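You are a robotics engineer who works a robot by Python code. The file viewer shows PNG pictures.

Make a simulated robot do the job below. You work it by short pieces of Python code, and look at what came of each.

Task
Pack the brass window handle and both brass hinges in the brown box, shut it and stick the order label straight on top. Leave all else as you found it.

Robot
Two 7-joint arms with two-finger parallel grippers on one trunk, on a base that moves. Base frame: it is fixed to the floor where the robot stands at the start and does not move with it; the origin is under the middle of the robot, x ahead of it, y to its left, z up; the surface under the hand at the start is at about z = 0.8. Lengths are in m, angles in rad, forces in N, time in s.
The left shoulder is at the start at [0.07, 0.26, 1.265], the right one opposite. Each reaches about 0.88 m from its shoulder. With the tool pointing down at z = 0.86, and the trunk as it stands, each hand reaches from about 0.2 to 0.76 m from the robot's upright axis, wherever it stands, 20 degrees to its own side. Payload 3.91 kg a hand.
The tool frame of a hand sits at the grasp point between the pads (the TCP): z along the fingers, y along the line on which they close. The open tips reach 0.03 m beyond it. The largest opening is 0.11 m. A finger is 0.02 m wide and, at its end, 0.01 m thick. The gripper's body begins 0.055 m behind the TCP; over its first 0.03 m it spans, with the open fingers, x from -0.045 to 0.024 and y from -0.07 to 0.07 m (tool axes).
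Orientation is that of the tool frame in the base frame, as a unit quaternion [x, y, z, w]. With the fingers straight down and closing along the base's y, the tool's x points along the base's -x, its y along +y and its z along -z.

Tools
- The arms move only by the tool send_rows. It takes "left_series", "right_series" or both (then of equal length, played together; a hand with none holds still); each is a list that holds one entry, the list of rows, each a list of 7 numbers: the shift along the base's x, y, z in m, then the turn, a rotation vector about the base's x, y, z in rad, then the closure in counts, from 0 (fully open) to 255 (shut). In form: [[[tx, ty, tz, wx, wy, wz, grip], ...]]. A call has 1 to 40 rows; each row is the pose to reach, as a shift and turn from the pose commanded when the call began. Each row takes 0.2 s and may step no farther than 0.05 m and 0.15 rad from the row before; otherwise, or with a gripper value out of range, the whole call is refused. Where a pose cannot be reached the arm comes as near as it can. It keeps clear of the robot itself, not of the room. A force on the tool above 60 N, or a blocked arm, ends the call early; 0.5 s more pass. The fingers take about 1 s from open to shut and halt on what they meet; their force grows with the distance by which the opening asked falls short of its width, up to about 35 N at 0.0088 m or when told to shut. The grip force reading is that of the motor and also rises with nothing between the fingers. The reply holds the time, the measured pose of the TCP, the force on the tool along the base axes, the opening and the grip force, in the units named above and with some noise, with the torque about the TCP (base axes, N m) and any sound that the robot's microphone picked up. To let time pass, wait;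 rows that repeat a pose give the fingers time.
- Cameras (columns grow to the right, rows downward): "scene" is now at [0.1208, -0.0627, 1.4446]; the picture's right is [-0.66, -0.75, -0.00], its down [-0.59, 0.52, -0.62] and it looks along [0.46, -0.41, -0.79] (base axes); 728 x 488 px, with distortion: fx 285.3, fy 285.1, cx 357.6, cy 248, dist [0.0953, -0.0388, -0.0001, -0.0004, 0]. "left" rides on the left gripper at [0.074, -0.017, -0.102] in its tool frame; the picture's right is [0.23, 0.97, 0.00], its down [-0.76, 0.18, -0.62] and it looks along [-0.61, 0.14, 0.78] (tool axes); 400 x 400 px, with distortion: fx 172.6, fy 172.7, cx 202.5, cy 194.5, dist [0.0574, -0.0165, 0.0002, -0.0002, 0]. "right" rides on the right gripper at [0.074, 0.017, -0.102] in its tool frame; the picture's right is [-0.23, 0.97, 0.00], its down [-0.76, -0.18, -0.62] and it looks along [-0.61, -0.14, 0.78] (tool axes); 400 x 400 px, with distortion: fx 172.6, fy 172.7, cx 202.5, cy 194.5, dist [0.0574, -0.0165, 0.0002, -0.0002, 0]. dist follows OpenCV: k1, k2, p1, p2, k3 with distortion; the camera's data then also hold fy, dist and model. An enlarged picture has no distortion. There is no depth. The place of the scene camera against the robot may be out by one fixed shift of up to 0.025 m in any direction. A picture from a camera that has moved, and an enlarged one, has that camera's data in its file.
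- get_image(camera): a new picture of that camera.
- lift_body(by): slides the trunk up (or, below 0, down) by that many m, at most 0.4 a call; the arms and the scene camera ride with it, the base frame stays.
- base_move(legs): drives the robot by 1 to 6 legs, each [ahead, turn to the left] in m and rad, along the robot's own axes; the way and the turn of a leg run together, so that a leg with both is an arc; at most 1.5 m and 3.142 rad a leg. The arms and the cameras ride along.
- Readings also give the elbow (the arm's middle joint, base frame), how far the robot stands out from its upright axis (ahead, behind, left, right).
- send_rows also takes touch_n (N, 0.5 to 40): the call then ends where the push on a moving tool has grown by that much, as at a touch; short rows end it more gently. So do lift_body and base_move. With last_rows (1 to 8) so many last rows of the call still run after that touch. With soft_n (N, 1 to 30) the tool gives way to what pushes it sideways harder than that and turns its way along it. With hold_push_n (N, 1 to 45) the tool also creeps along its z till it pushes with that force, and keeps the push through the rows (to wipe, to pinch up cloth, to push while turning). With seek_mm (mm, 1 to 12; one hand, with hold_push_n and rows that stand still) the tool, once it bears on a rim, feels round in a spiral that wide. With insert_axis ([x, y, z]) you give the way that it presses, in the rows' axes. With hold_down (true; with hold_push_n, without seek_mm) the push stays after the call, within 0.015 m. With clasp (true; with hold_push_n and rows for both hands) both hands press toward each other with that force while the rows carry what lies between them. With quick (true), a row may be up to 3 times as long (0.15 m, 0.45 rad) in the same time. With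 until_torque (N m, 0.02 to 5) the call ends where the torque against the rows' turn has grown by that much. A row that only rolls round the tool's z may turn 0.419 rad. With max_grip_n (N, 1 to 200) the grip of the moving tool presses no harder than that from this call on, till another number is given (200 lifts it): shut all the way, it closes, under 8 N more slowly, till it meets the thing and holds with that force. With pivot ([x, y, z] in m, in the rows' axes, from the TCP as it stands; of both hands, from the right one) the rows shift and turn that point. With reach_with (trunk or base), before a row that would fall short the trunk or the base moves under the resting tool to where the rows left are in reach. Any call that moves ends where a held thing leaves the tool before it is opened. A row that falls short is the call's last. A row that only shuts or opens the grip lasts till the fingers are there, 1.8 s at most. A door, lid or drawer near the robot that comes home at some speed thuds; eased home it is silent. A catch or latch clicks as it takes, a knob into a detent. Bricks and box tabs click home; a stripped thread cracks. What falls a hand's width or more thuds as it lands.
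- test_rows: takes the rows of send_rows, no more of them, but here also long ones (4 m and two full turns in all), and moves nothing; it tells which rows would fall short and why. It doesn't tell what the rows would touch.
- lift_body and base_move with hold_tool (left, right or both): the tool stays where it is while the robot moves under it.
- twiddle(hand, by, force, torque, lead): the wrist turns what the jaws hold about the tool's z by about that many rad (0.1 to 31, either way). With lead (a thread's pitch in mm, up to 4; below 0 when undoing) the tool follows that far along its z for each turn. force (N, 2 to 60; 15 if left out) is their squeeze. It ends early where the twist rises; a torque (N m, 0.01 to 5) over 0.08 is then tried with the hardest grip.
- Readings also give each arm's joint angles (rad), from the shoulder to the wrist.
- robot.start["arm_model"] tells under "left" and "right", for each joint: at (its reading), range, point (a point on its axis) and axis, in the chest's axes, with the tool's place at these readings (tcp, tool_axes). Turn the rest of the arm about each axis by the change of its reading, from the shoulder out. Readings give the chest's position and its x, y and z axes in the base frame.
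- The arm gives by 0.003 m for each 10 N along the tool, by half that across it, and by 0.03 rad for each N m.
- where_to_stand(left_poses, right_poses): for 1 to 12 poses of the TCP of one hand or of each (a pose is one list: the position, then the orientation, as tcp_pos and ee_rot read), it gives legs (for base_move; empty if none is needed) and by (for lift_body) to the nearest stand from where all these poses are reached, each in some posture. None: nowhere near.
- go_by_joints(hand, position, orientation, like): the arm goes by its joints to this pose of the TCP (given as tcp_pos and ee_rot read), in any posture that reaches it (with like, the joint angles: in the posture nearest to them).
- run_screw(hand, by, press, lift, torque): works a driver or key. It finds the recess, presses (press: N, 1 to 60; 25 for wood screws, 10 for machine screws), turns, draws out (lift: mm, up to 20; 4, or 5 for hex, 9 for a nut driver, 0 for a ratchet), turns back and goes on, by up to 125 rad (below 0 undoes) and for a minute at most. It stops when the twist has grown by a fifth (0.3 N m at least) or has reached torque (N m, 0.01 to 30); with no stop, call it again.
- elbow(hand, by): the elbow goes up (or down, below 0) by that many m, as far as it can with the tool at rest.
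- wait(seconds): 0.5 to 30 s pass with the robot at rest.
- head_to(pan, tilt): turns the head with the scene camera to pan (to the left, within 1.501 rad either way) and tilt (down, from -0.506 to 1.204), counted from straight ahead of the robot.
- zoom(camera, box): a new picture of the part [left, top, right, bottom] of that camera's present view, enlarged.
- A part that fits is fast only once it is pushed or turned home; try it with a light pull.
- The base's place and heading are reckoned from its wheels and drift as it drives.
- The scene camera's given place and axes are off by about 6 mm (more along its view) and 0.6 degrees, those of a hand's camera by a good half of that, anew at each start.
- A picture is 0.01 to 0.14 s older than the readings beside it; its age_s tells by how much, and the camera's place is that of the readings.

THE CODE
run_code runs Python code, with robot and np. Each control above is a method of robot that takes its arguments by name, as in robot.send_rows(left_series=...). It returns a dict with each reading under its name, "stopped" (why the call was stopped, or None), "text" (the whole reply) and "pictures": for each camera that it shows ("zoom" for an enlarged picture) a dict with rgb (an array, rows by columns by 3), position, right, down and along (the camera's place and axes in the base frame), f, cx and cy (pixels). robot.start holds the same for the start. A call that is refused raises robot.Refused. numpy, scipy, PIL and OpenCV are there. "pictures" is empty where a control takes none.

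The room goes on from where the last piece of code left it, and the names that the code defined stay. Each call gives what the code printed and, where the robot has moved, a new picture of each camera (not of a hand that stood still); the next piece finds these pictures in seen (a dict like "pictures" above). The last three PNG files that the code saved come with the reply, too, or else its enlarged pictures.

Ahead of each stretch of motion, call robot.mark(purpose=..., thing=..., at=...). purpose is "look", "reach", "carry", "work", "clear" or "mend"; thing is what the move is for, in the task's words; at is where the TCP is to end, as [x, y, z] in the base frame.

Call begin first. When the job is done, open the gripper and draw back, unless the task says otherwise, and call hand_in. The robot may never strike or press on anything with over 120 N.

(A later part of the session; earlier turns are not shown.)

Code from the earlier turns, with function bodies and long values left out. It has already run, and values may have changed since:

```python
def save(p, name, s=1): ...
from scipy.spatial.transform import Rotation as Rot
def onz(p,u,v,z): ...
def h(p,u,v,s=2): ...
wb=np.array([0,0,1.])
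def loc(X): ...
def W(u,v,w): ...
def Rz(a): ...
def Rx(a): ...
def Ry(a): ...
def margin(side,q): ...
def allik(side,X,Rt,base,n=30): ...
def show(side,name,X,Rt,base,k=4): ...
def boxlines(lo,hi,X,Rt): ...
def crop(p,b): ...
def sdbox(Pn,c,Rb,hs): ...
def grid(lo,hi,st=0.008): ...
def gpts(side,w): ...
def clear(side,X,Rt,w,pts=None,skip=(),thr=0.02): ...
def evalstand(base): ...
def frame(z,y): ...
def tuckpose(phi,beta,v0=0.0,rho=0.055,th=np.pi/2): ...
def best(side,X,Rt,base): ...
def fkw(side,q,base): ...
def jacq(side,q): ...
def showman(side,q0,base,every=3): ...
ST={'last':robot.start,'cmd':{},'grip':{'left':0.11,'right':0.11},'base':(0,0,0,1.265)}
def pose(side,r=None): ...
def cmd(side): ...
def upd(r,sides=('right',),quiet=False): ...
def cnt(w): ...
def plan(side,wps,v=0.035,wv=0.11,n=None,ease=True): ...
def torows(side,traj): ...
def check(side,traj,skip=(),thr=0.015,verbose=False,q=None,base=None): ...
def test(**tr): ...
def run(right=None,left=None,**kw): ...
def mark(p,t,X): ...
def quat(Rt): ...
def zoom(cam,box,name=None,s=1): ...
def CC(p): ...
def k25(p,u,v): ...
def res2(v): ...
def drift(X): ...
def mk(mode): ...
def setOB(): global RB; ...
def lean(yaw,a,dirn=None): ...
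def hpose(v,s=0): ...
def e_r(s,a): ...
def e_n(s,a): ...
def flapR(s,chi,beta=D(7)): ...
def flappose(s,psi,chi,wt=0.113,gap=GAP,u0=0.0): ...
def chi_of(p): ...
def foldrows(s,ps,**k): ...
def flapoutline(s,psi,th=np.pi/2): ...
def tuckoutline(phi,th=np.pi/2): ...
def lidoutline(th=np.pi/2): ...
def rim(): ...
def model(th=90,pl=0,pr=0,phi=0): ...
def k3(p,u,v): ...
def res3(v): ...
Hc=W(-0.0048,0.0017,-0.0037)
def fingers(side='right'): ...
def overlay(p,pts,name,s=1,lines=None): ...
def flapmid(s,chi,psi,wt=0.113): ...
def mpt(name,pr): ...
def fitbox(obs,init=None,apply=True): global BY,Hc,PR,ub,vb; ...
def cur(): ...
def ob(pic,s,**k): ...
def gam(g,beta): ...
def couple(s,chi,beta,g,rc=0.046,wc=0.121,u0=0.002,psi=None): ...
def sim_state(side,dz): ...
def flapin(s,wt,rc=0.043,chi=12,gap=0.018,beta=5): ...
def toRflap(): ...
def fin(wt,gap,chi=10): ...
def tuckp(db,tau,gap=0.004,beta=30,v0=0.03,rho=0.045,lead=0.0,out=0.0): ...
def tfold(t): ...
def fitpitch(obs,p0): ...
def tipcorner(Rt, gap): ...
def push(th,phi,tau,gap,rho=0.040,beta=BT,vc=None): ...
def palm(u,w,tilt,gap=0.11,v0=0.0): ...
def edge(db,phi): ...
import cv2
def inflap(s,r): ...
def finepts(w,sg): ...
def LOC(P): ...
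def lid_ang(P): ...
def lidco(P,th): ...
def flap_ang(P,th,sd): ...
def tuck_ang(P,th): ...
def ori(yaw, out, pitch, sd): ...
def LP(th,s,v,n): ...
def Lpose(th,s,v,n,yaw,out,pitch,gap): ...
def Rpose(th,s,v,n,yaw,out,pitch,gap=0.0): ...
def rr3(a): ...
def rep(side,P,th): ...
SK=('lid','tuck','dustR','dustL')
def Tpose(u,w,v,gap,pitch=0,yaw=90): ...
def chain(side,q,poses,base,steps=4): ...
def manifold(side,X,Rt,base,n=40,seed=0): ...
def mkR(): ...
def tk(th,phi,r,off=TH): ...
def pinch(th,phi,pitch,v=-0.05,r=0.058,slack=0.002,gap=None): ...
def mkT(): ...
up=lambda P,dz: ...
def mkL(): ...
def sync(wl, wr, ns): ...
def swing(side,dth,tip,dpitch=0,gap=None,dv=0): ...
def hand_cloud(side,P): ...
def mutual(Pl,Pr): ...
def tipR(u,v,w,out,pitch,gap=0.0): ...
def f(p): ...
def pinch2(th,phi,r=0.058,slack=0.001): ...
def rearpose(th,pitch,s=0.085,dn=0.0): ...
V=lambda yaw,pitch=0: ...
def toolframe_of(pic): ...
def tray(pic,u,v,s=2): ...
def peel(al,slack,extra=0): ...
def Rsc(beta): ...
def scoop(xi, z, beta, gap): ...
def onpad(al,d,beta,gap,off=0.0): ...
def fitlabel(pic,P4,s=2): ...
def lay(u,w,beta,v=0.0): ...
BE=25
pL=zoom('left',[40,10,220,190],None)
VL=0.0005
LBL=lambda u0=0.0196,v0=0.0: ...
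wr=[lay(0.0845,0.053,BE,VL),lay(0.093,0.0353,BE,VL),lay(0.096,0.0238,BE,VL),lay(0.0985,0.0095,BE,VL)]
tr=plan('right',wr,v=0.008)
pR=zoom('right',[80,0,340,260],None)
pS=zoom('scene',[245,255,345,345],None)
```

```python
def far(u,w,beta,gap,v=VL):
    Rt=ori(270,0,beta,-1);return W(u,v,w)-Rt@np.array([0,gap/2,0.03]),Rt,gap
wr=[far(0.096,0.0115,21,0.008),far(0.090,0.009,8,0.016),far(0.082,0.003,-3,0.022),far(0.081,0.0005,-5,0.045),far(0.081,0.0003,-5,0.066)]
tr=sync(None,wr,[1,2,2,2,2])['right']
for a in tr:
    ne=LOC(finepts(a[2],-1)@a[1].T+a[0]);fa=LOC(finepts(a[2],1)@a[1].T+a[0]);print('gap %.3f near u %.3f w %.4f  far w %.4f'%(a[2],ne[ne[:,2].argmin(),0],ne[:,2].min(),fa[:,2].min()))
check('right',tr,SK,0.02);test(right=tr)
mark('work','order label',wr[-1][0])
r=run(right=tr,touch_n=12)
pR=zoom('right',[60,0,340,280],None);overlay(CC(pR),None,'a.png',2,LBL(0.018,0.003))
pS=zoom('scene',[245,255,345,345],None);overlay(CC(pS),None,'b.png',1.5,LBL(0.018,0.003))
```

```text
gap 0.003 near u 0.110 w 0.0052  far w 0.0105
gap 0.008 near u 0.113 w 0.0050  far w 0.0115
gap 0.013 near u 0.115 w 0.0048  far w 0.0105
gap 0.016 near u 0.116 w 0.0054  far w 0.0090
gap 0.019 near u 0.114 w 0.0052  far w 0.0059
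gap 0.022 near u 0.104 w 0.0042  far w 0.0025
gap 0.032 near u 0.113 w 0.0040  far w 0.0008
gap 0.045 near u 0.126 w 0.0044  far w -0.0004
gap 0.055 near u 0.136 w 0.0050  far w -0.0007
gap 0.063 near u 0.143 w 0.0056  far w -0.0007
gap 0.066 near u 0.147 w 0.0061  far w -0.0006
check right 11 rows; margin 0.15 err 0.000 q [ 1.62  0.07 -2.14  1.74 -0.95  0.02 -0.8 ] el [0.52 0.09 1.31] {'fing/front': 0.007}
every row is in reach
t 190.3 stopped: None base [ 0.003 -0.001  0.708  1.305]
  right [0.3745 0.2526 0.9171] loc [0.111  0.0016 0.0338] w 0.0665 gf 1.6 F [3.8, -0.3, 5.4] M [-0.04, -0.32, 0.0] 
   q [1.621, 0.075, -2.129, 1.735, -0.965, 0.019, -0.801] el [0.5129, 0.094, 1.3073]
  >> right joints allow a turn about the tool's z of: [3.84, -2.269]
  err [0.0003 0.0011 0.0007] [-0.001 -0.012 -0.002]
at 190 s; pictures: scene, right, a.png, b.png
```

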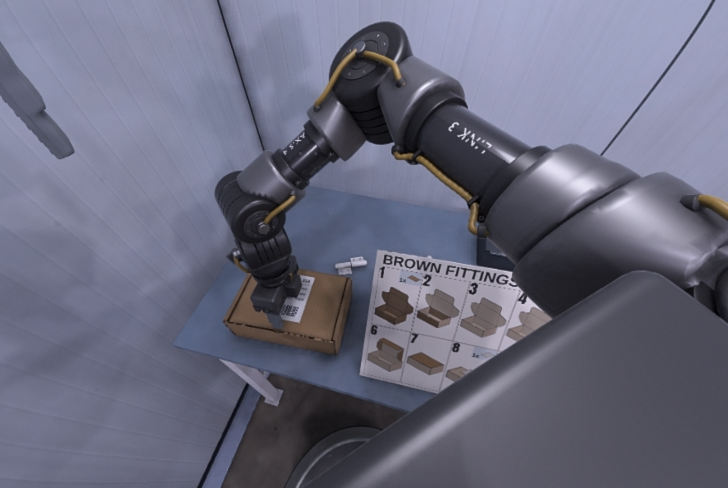

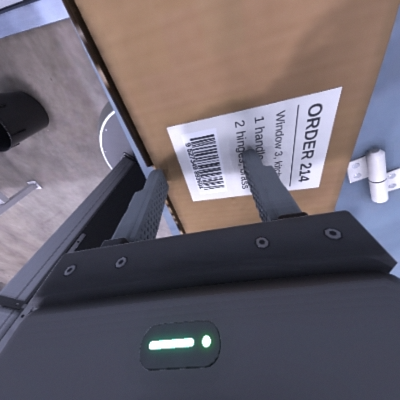

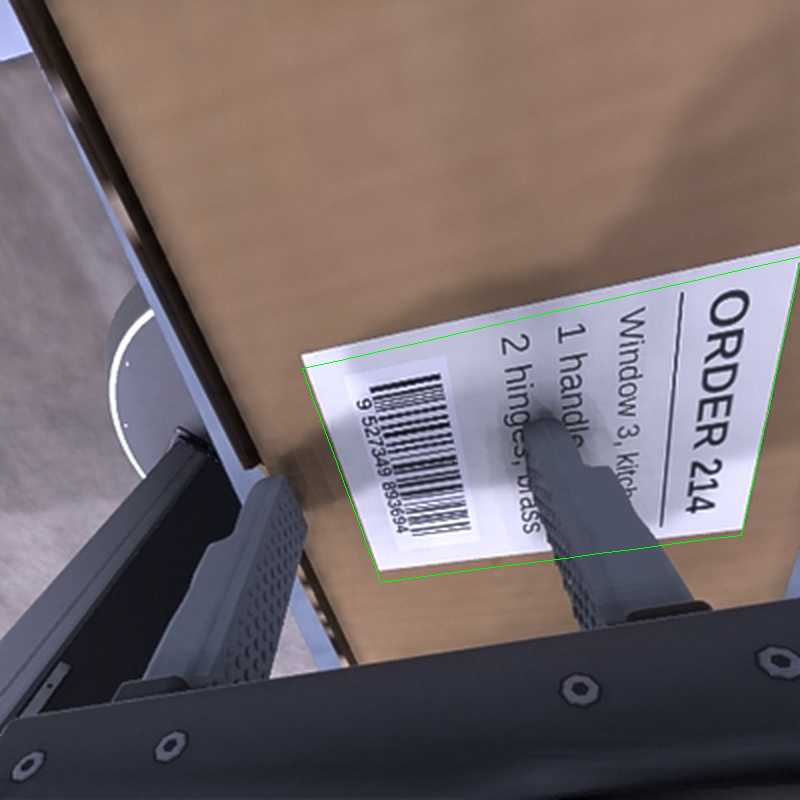

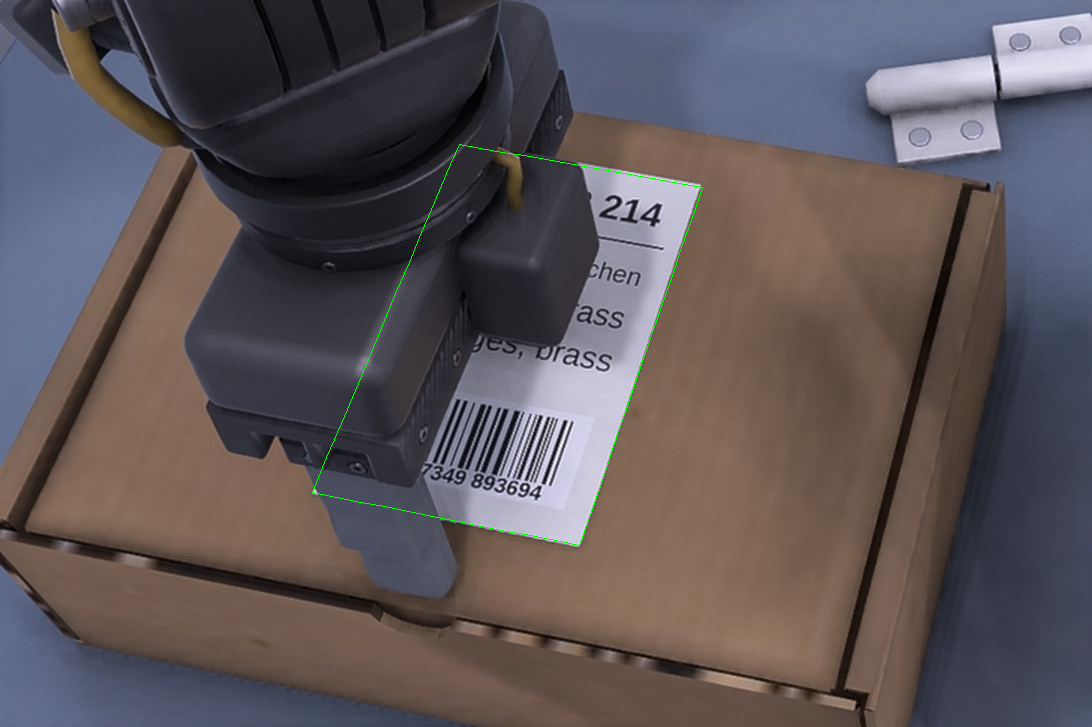

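```python
UC=0.075;VC0=0.0015;WP=-0.002
def tap(v,gap,prev_gap):
    Xc,Rc=cmd('right');Rt=ori(270,0,0.3,-1);T=lambda w:W(UC,v,w)-Rt@np.array([0,0,0.03])
    n=max(2,int(np.ceil(np.linalg.norm((T(0)-Xc)[:2])/0.022)),int(np.ceil(abs(gap-prev_gap)/0.02)))
    rv=Rot.from_matrix(Rt@Rc.T).as_rotvec();up_=Xc+0.006*wb;tr=[(up_,Rc,prev_gap)]
    for i in range(1,n+1):
        a=i/n;tr.append((up_+(T(0.006)-up_)*a+0.004*np.sin(np.pi*a)*wb,Rot.from_rotvec(rv*a).as_matrix()@Rc,prev_gap+(gap-prev_gap)*a))
    tr+=[(T(0.001),Rt,gap),(T(WP),Rt,gap),(T(WP),Rt,gap)]
    mark('work','order label',T(WP));return run(right=tr)
pg=0.066
for v,gp in((VC0,0.066),(VC0-0.0254,0.066),(VC0+0.0254,0.066)):
    r=tap(v,gp,pg);pg=gp
    if r['stopped'] or r['right_ft_force'][2]>22: break
pR=zoom('right',[40,20,360,300],None);save(pR,'a.png',2)
pS=zoom('scene',[215,235,365,365],None);overlay(CC(pS),None,'b.png',1.5,LBL(0.018,0.003))
```

```text
t 191.8 stopped: None base [ 0.003 -0.001  0.708  1.305]
  right [0.4105 0.2542 0.9149] loc [0.075  0.0031 0.0316] w 0.0659 gf 0.3 F [-0.3, -0.9, 10.2] M [-0.05, -0.4, -0.01] 
   q [1.635, 0.077, -2.166, 1.695, -0.99, -0.019, -0.84] el [0.5074, 0.0911, 1.3129]
  >> right joints allow a turn about the tool's z of: [4.014, -2.269]
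  err [0.0002 0.0016 0.0036] [ 0.003 -0.012 -0.001]
t 193.0 stopped: None base [ 0.003 -0.001  0.708  1.303]
  right [0.4104 0.2285 0.9145] loc [ 0.0752 -0.0226  0.0312] w 0.0658 gf 0.1 F [0.4, -1.3, 9.3] M [-0.05, -0.38, 0.0] 
   q [1.653, 0.124, -2.189, 1.794, -0.97, -0.058, -0.806] el [0.5261, 0.0794, 1.3141]
  >> right joints allow a turn about the tool's z of: [3.84, -2.269]
  err [-0.      0.0013  0.0032] [ 0.001 -0.01  -0.001]
t 194.5 stopped: None base [ 0.003 -0.001  0.708  1.302]
  right [0.4096 0.2796 0.915 ] loc [0.0758 0.0285 0.0317] w 0.0665 gf 1.4 F [1.9, 0.8, 7.7] M [0.0, -0.27, 0.02] 
   q [1.637, 0.023, -2.168, 1.595, -0.981, 0.044, -0.869] el [0.4995, 0.1076, 1.3086]
  >> right joints allow a turn about the tool's z of: [4.014, -2.269]
  err [-0.0006  0.0016  0.0037] [ 0.003 -0.006 -0.001]
at 195 s; pictures: scene, right, a.png, b.png
```

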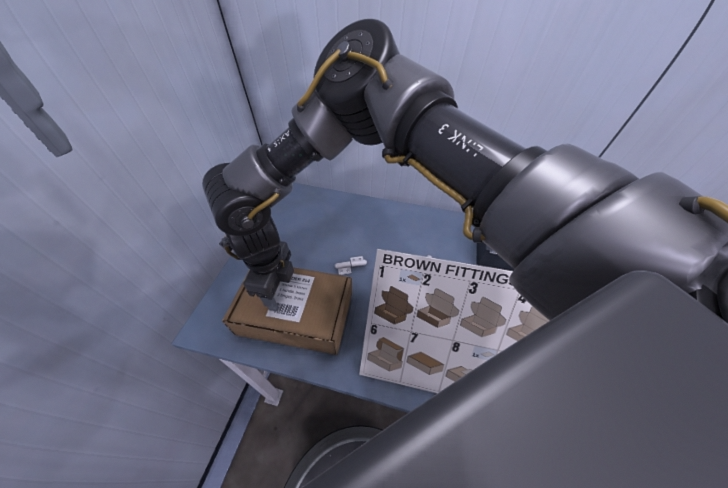

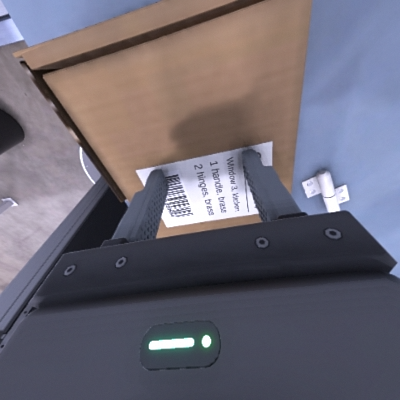

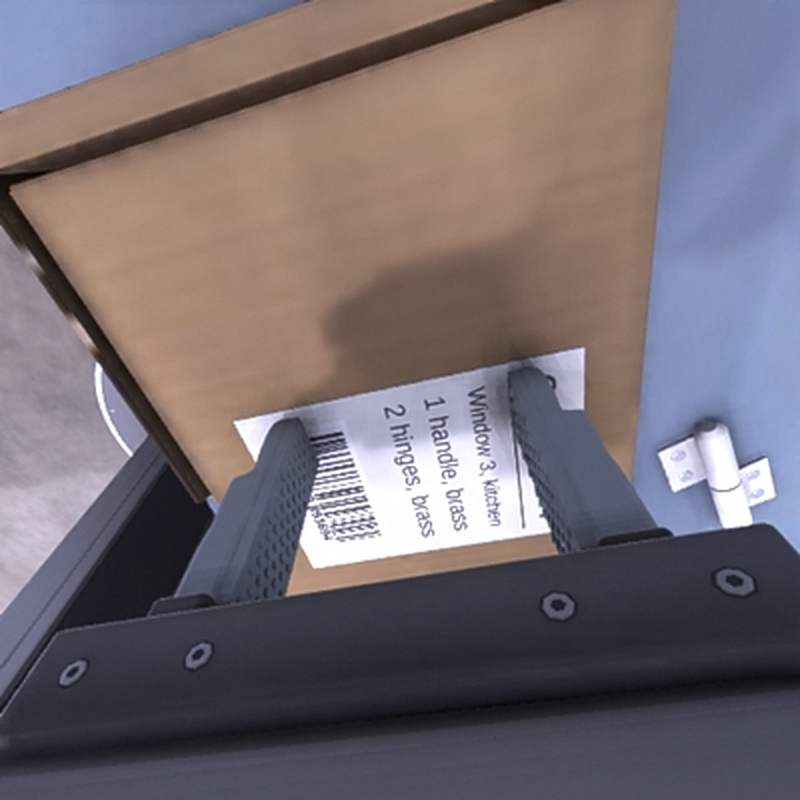

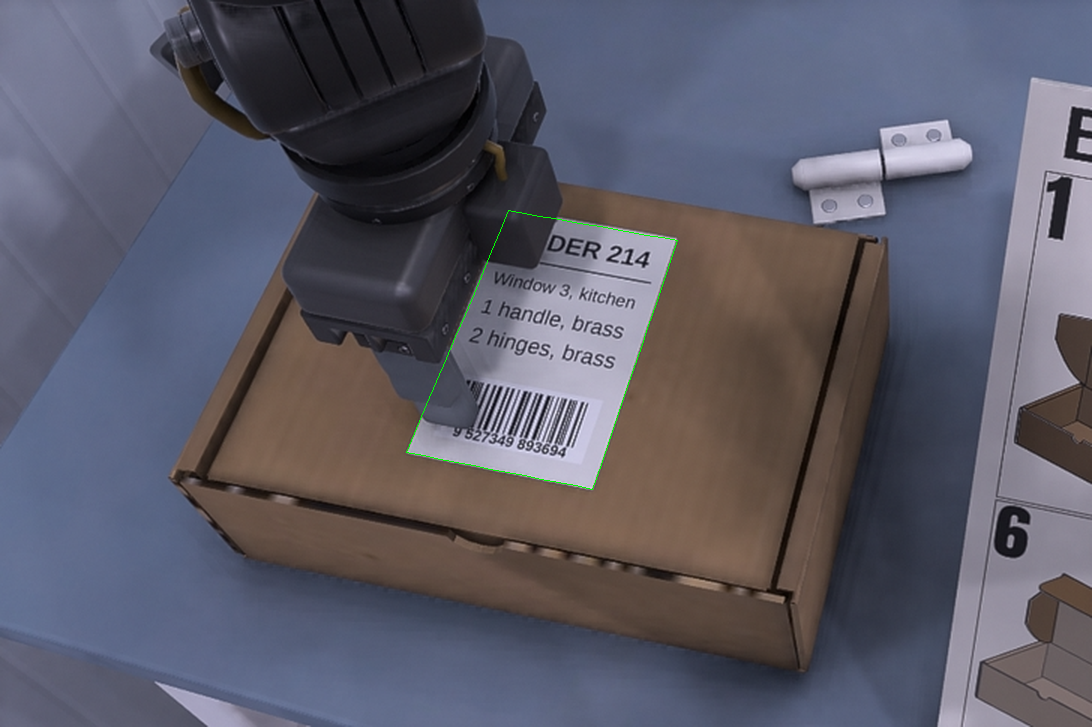

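```python
def tap1(u,v,wp,gap=0.066):
    Xc,Rc=cmd('right');Rt=ori(270,0,4,-1);T=lambda w:W(u,v,w)-Rt@np.array([0,-gap/2-0.005,0.03])
    n=2;rv=Rot.from_matrix(Rt@Rc.T).as_rotvec();up_=Xc+0.007*wb;tr=[(up_,Rc,gap)]
    for i in range(1,n+1):
        a=i/n;tr.append((up_+(T(0.005)-up_)*a+0.003*np.sin(np.pi*a)*wb,Rot.from_rotvec(rv*a).as_matrix()@Rc,gap))
    tr+=[(T(0.0005),Rt,gap),(T(wp),Rt,gap),(T(wp),Rt,gap)]
    mark('work','order label',T(wp));r=run(right=tr);F=r['right_ft_force'];M=r['right_moment'];print('   lever',round((-0.03*F[0]-M[1])/max(F[2],0.1),3));return r
for u,v,wp in((0.075,VC0+0.0254,-0.0022),(0.115,VC0+0.0254,-0.003),(0.115,VC0,-0.003),(0.115,VC0-0.0254,-0.003),(0.075,VC0-0.0254,-0.0022)):
    r=tap1(u,v,wp)
    if r['stopped'] or not 3<r['right_ft_force'][2]<22: break
pR=zoom('right',[40,20,360,300],None);save(pR,'a.png',2)
pS=zoom('scene',[215,235,365,365],None);overlay(CC(pS),None,'b.png',1.5,LBL(0.018,0.003))
```

```text
t 195.8 stopped: None base [ 0.003 -0.001  0.708  1.302]
  right [0.4465 0.2801 0.9156] loc [0.0389 0.0288 0.0323] w 0.0659 gf 0.1 F [1.4, -0.9, 7.0] M [-0.03, 0.23, 0.02] 
   q [1.651, 0.04, -2.201, 1.541, -0.99, 0.045, -0.934] el [0.5074, 0.1018, 1.3128]
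  >> right joints allow a turn about the tool's z of: [4.014, -2.269]
  err [0.0003 0.0019 0.0019] [-0.004  0.003  0.   ]
   lever -0.039
t 197.2 stopped: None base [ 0.003 -0.001  0.708  1.302]
  right [0.4057 0.2789 0.9149] loc [0.0797 0.0278 0.0316] w 0.066 gf 0.0 F [2.6, 0.0, 6.9] M [-0.01, 0.15, 0.01] 
   q [1.639, -0.003, -2.168, 1.614, -1.021, -0.005, -0.827] el [0.4922, 0.1136, 1.3099]
  >> right joints allow a turn about the tool's z of: [4.014, -2.269]
  err [-0.0005  0.0009  0.002 ] [-0.002  0.001 -0.001]
   lever -0.033
t 198.9 stopped: None base [ 0.003 -0.001  0.708  1.304]
  right [0.4071 0.2526 0.9151] loc [0.0784 0.0015 0.0318] w 0.0658 gf 0.1 F [1.5, -2.6, 6.8] M [-0.01, 0.23, 0.03] 
   q [1.649, 0.04, -2.185, 1.716, -1.004, -0.045, -0.791] el [0.5041, 0.0995, 1.3175]
  >> right joints allow a turn about the tool's z of: [3.84, -2.269]
  err [ 0.0008 -0.      0.0022] [-0.006  0.008  0.   ]
   lever -0.04
t 200.4 stopped: None base [ 0.003 -0.001  0.708  1.304]
  right [0.4058 0.2267 0.9157] loc [ 0.0798 -0.0244  0.0324] w 0.0659 gf 0.0 F [0.9, -1.8, 9.0] M [-0.03, 0.25, 0.04] 
   q [1.653, 0.093, -2.189, 1.813, -1.007, -0.098, -0.761] el [0.5161, 0.0878, 1.3163]
  >> right joints allow a turn about the tool's z of: [3.84, -2.269]
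  err [-0.0006 -0.0005  0.0028] [-0.006  0.008  0.   ]
   lever -0.031
t 201.7 stopped: None base [ 0.003 -0.001  0.708  1.303]
  right [0.446  0.2272 0.9164] loc [ 0.0396 -0.0241  0.0331] w 0.0658 gf 0.0 F [1.1, -0.6, 10.7] M [-0.01, 0.35, 0.01] 
   q [1.634, 0.171, -2.155, 1.737, -1.038, -0.077, -0.899] el [0.5355, 0.0594, 1.3106]
  >> right joints allow a turn about the tool's z of: [4.014, -2.269]
  err [-0.0004 -0.0002  0.0027] [-0.004  0.006  0.002]
   lever -0.036
at 202 s; pictures: scene, right, a.png, b.png
```

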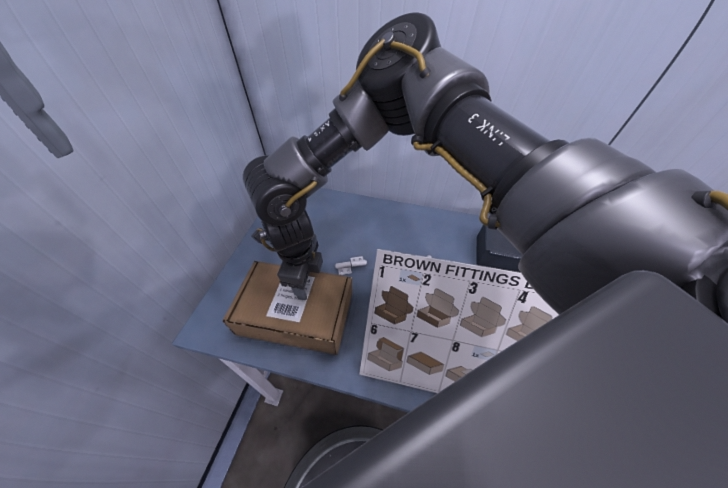

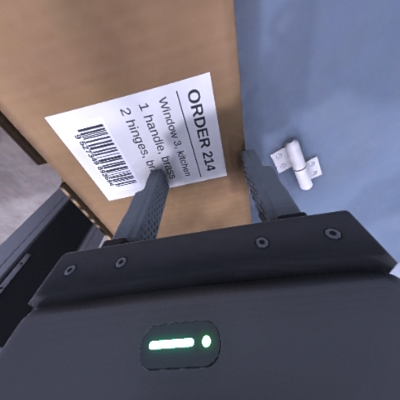

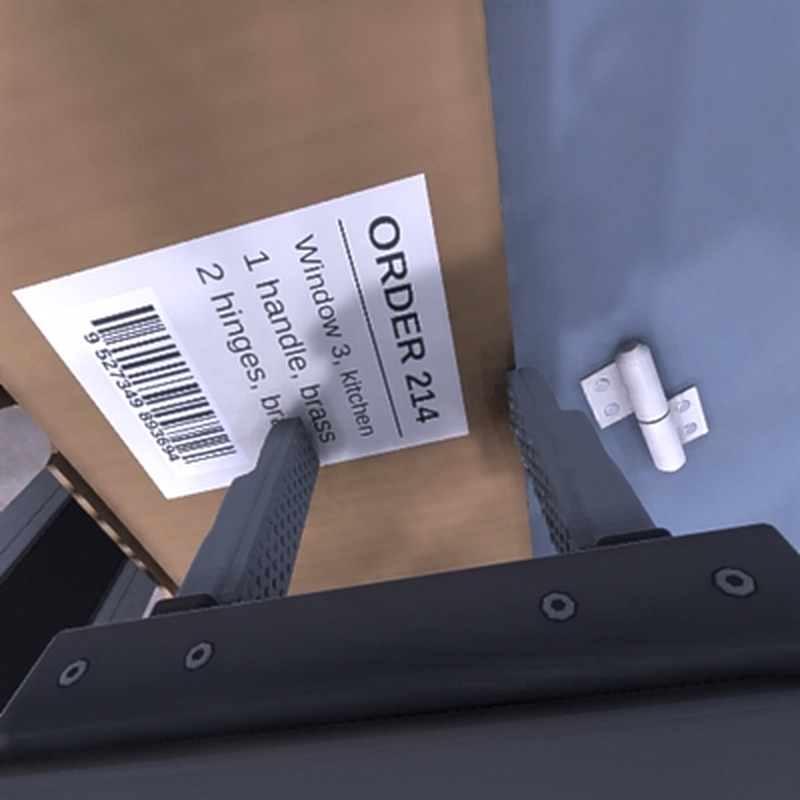

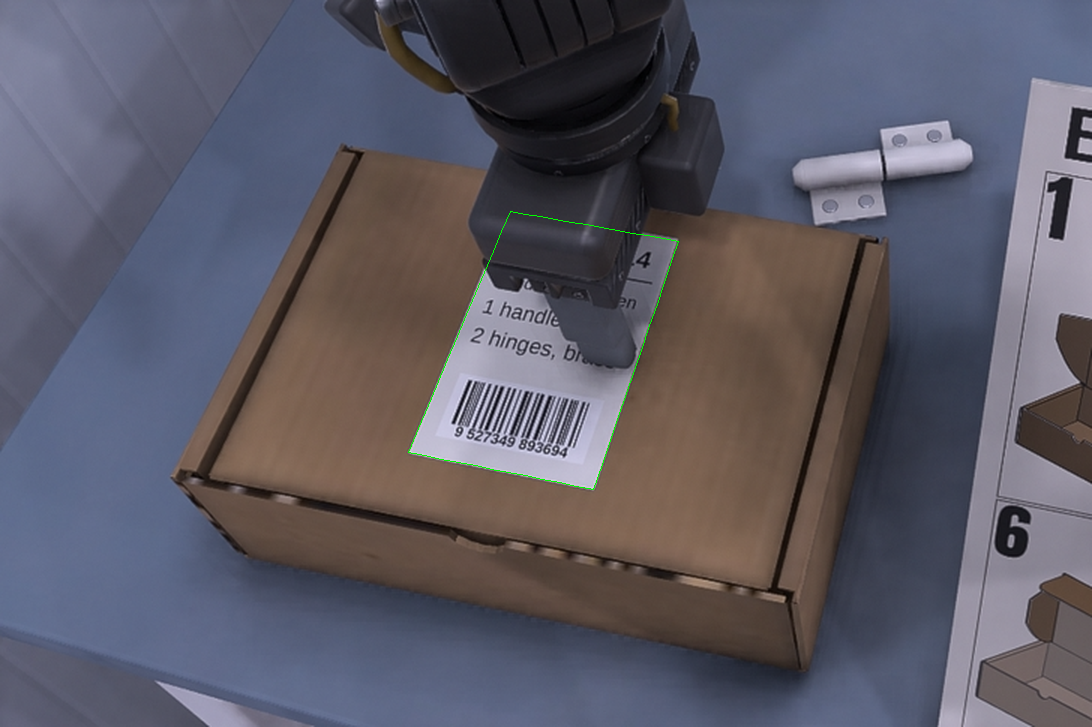

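```python
X0,Rc=cmd('right')
wr=[(X0+0.03*wb,Rc,0.075),(np.array([0.475,0.16,1.16]),V(262,0),0.11)]
tr=plan('right',wr,v=0.035)
check('right',tr,SK,0.05);test(right=tr);print(min(mutual(pose('left')+(0.11,),a) for a in tr))
mark('clear','brown box',wr[-1][0])
r=run(right=tr)
pS=zoom('scene',[215,240,365,365],None);save(pS,'a.png',2)
pL=zoom('left',[70,20,200,150],None);save(pL,'b.png',2)
pR=zoom('right',[0,0,260,260],None);save(pR,'c.png',2)
```

```text
check right 10 rows; margin 0.23 err 0.000 q [ 2.13  0.46 -1.95  2.05 -1.24  0.39 -0.74] el [ 0.55 -0.06  1.48] {'fing/back': 0.014, 'fing/handle': 0.048}
every row is in reach
0.131
t 204.2 stopped: None base [ 0.003 -0.001  0.708  1.301]
  right [0.4756 0.1624 1.1587] loc [ 0.0102 -0.089   0.2754] w 0.1079 gf 0.2 F [0.6, 0.6, -1.1] M [0.04, -0.02, 0.04] 
   q [2.133, 0.459, -1.951, 2.04, -1.244, 0.389, -0.749] el [0.5467, -0.0639, 1.4772]
  >> right joints allow a turn about the tool's z of: [3.665, -2.269]
  err [ 0.0006  0.0024 -0.0013] [-0.003 -0.005  0.001]
at 204 s; pictures: scene, right, a.png, b.png, c.png
```

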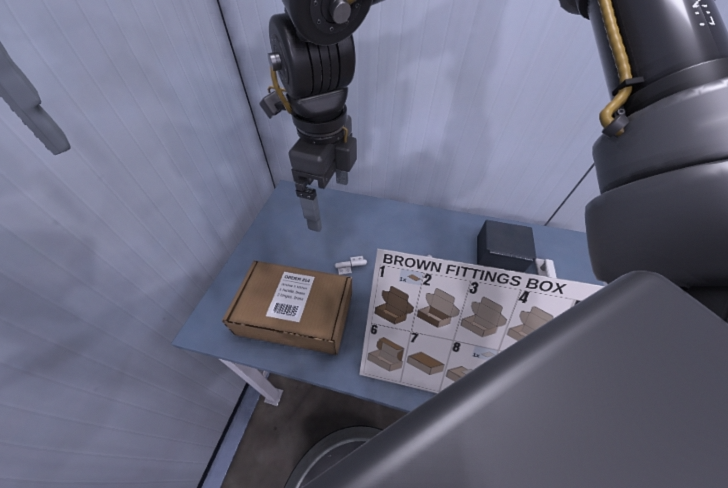

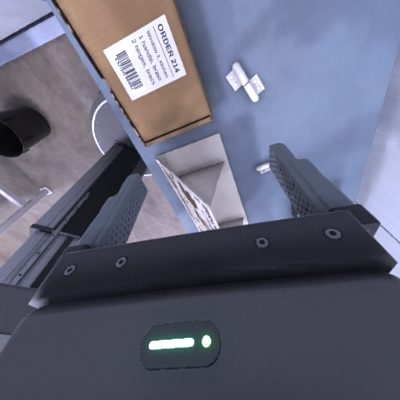

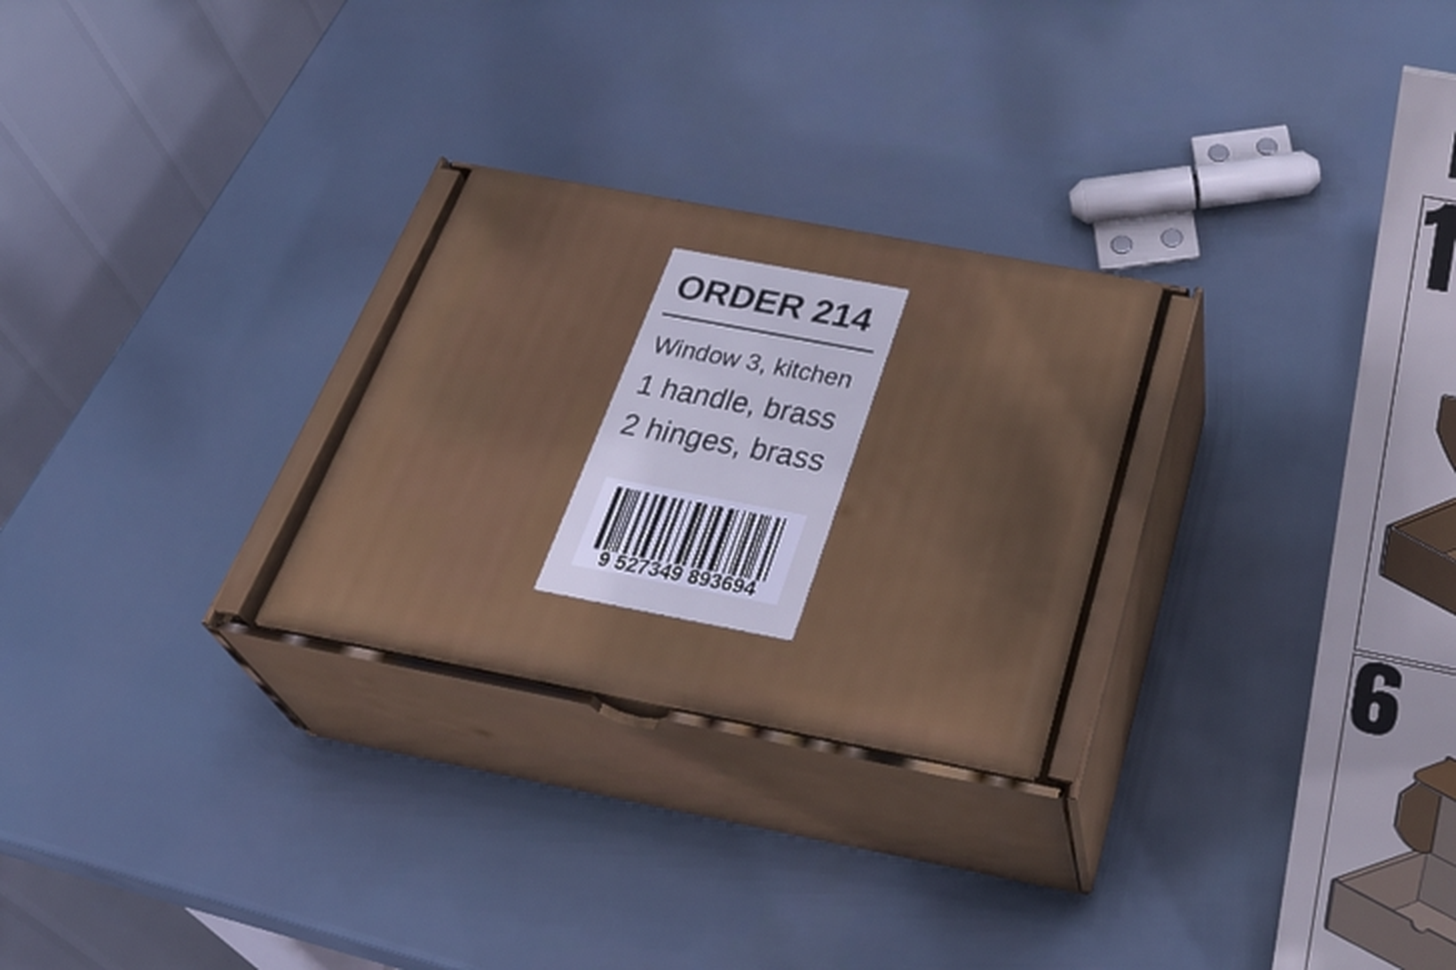

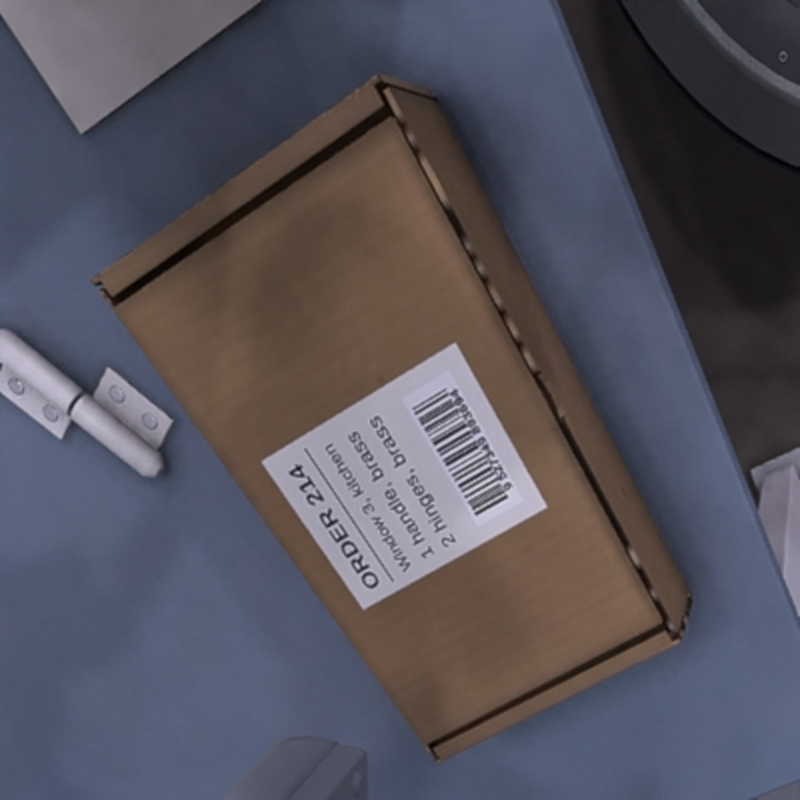

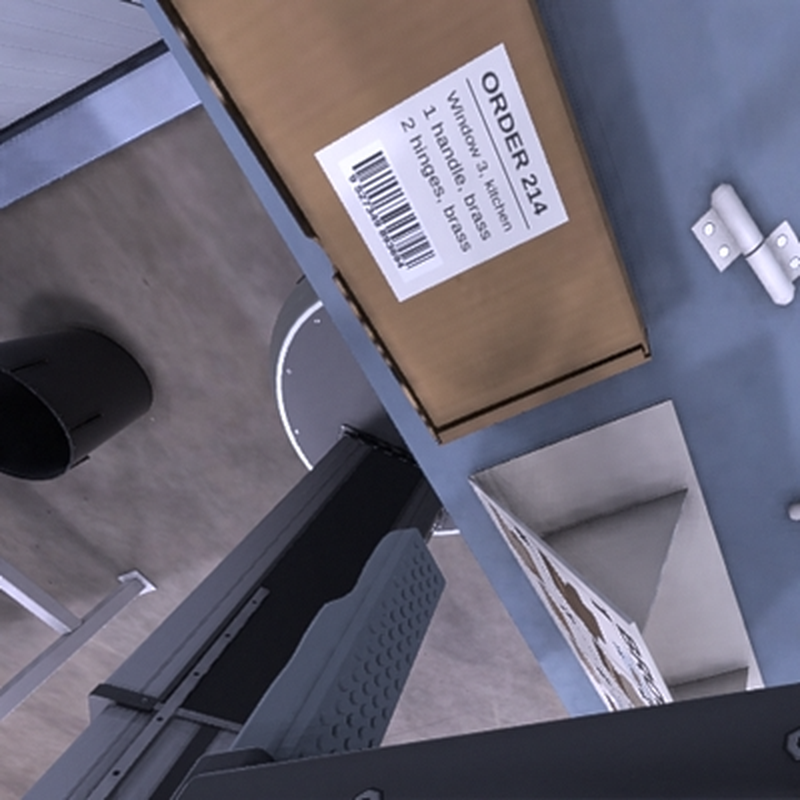

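```python
z=Hc[2]+0.001
Q={k:loc(onz(*h(CC(pS),*v),z)) for k,v in dict(BL=(674,248),BR=(909,290),FR=(793,640),FL=(534,589),lBL=(469,170),lBR=(1165,287),lFR=(1036,777),lFL=(257,623)).items()}
an=lambda a,b:np.degrees(np.arctan2(Q[b][0]-Q[a][0],Q[b][1]-Q[a][1]))
al=lambda a,b:np.degrees(np.arctan2(Q[b][1]-Q[a][1],Q[b][0]-Q[a][0]))
print('cross edges',an('BR','BL'),an('FR','FL'),'lid',an('lBR','lBL'),an('lFR','lFL'))
print('long edges',al('BL','FL'),al('BR','FR'),'lid',al('lBL','lFL'),al('lBR','lFR'))
print('centre offset',np.mean([Q[k] for k in('BL','BR','FR','FL')],0)-np.mean([Q[k] for k in('lBL','lBR','lFR','lFL')],0))
r=upd(robot.wait(seconds=3),('left','right'))
pS2=zoom('scene',[215,240,365,365],None)
print('picture change',np.abs(cv2.GaussianBlur(np.asarray(pS2['rgb']).astype(np.float32),(7,7),2)-cv2.GaussianBlur(np.asarray(pS['rgb']).astype(np.float32),(7,7),2)).mean())
save(pS2,'a.png',1.5)
zoom('scene',[160,170,620,420],'b.png',2)
save(robot.start['pictures']['scene'],'c.png',2)
```

```text
cross edges -0.08117276287704746 0.059015957351246984 lid 0.42677833673233556 0.28144636169679915
long edges -0.6376744056455013 -0.601034546078004 lid -1.577249789954081 -0.003021604174256768
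centre offset [-0.0042  0.0016  0.    ]
t 207.2 stopped: None base [ 0.003 -0.001  0.708  1.301]
  left [0.2152 0.3078 1.3866] loc [0.2701 0.0574 0.5033] w 0.1099 gf 0.0 F [-0.4, 0.1, -0.2] M [0.02, -0.01, 0.0] 
   q [2.691, 0.258, -1.84, 1.909, -1.194, 1.035, -2.805] el [-0.0324, 0.4062, 1.6327]
  right [0.4756 0.1627 1.1584] loc [ 0.0102 -0.0887  0.2751] w 0.1079 gf 0.2 F [0.2, 0.0, -0.3] M [-0.01, 0.02, 0.02] 
   q [2.131, 0.457, -1.953, 2.039, -1.244, 0.389, -0.749] el [0.5457, -0.0635, 1.4784]
picture change 0.59008193
at 207 s; pictures: scene, a.png, b.png, c.png
```

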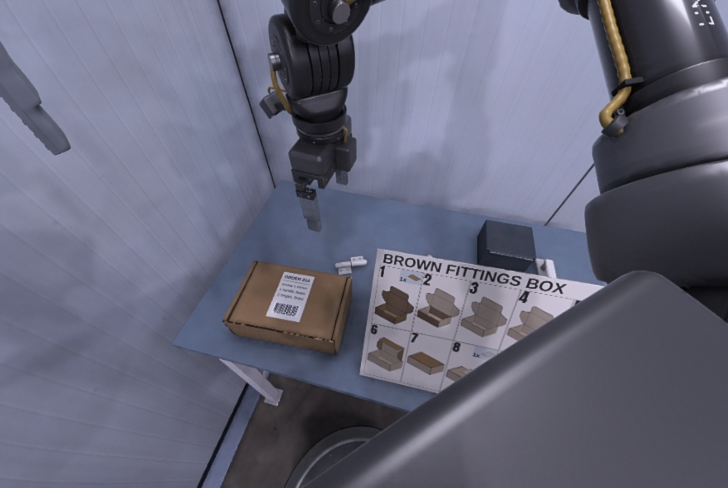

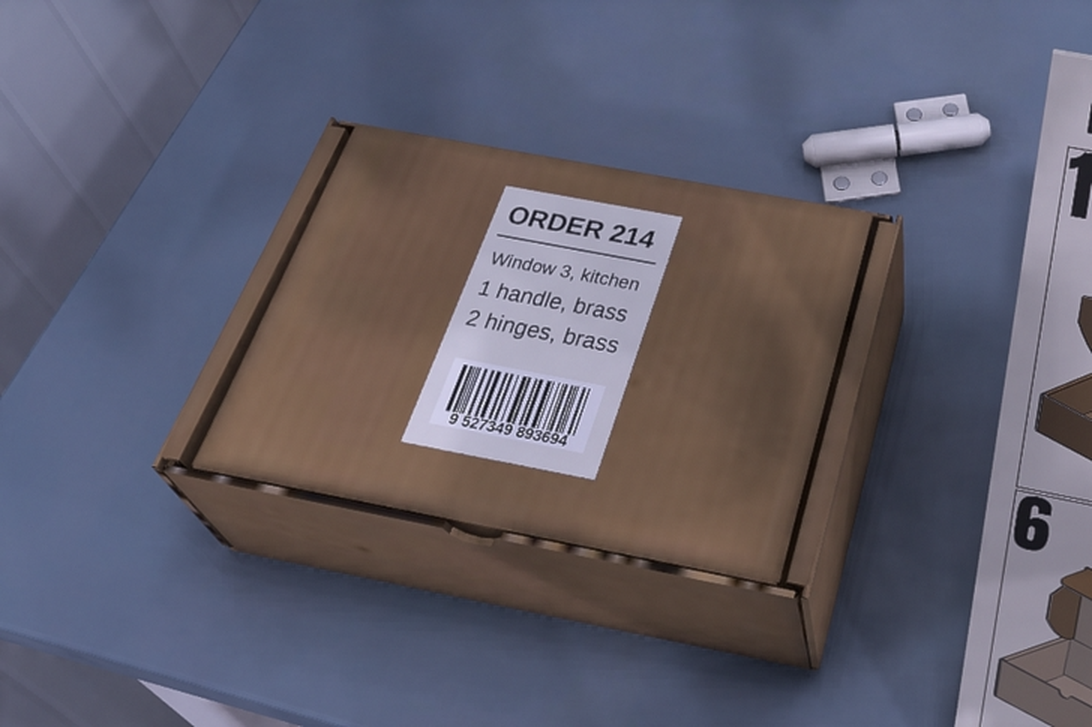

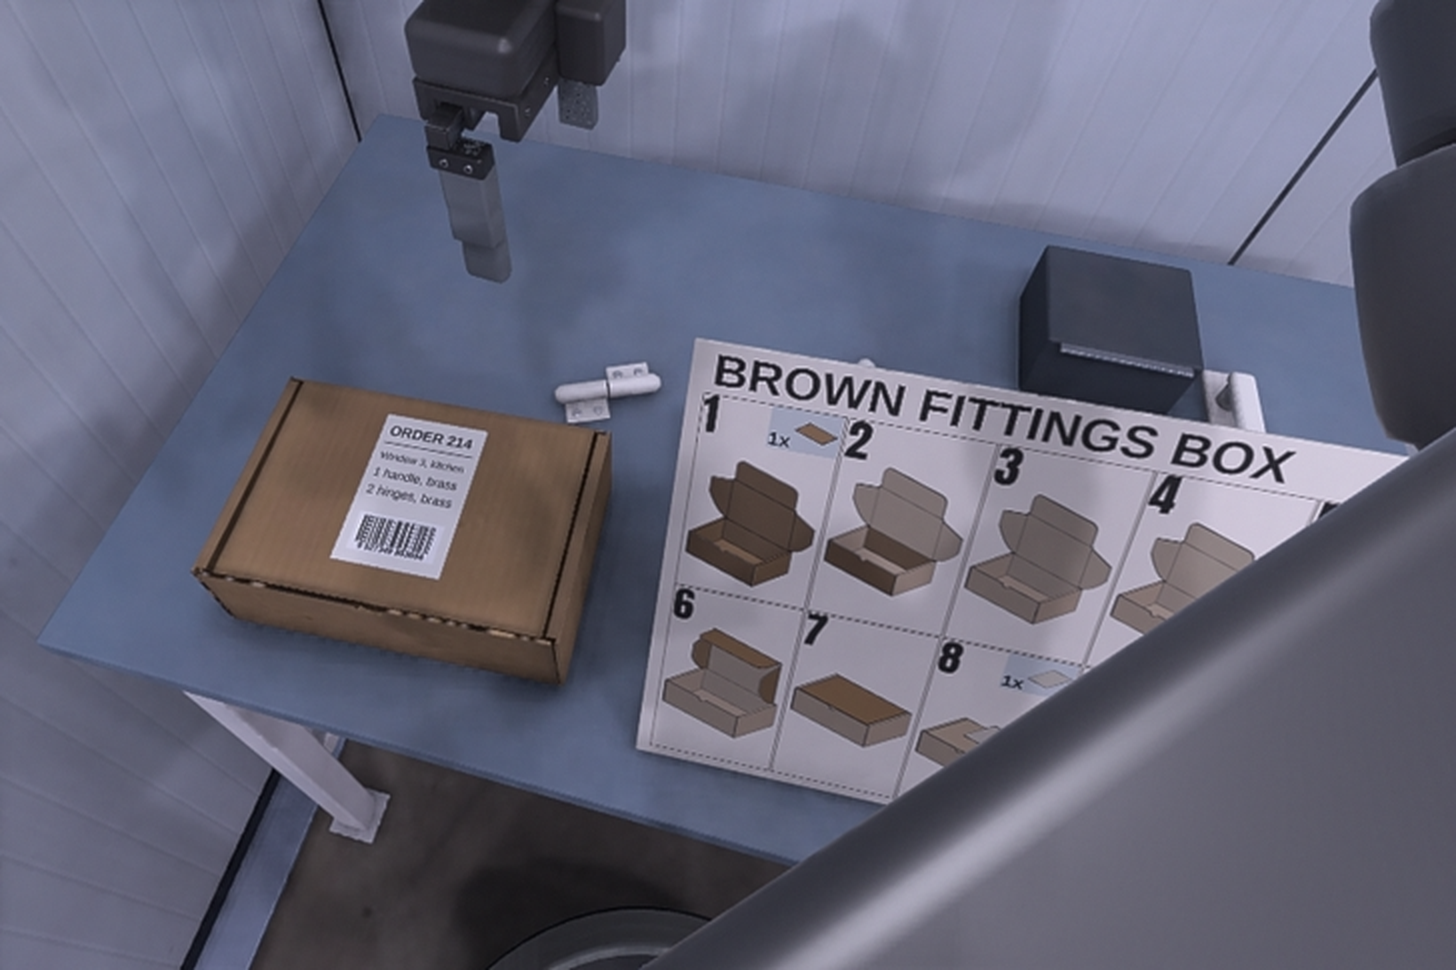

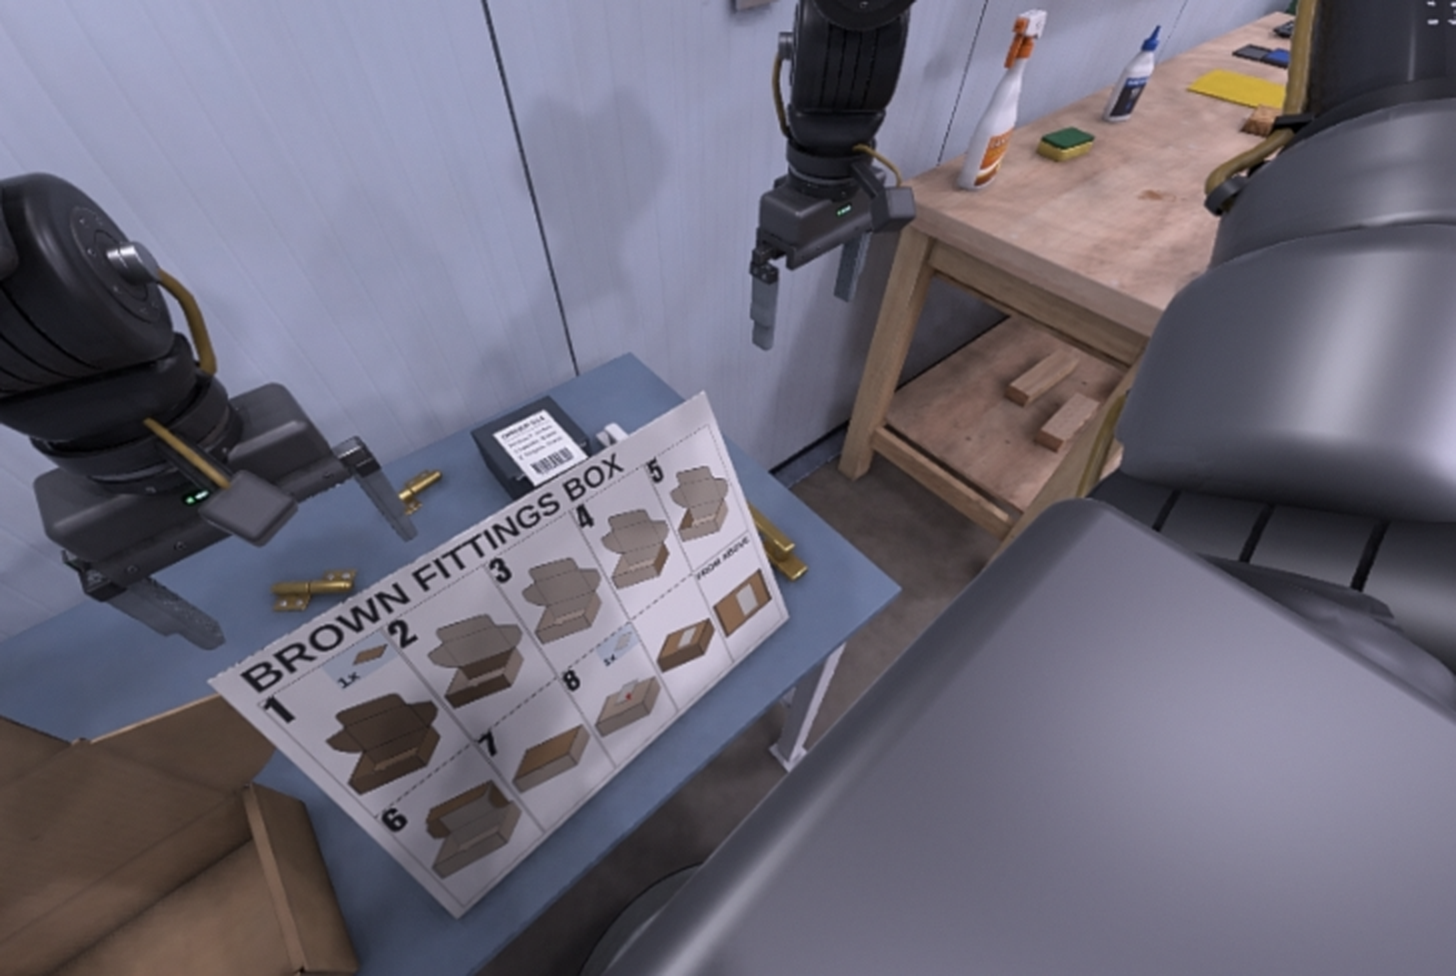

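Request:
hand_in()

```text
Handed in.
```

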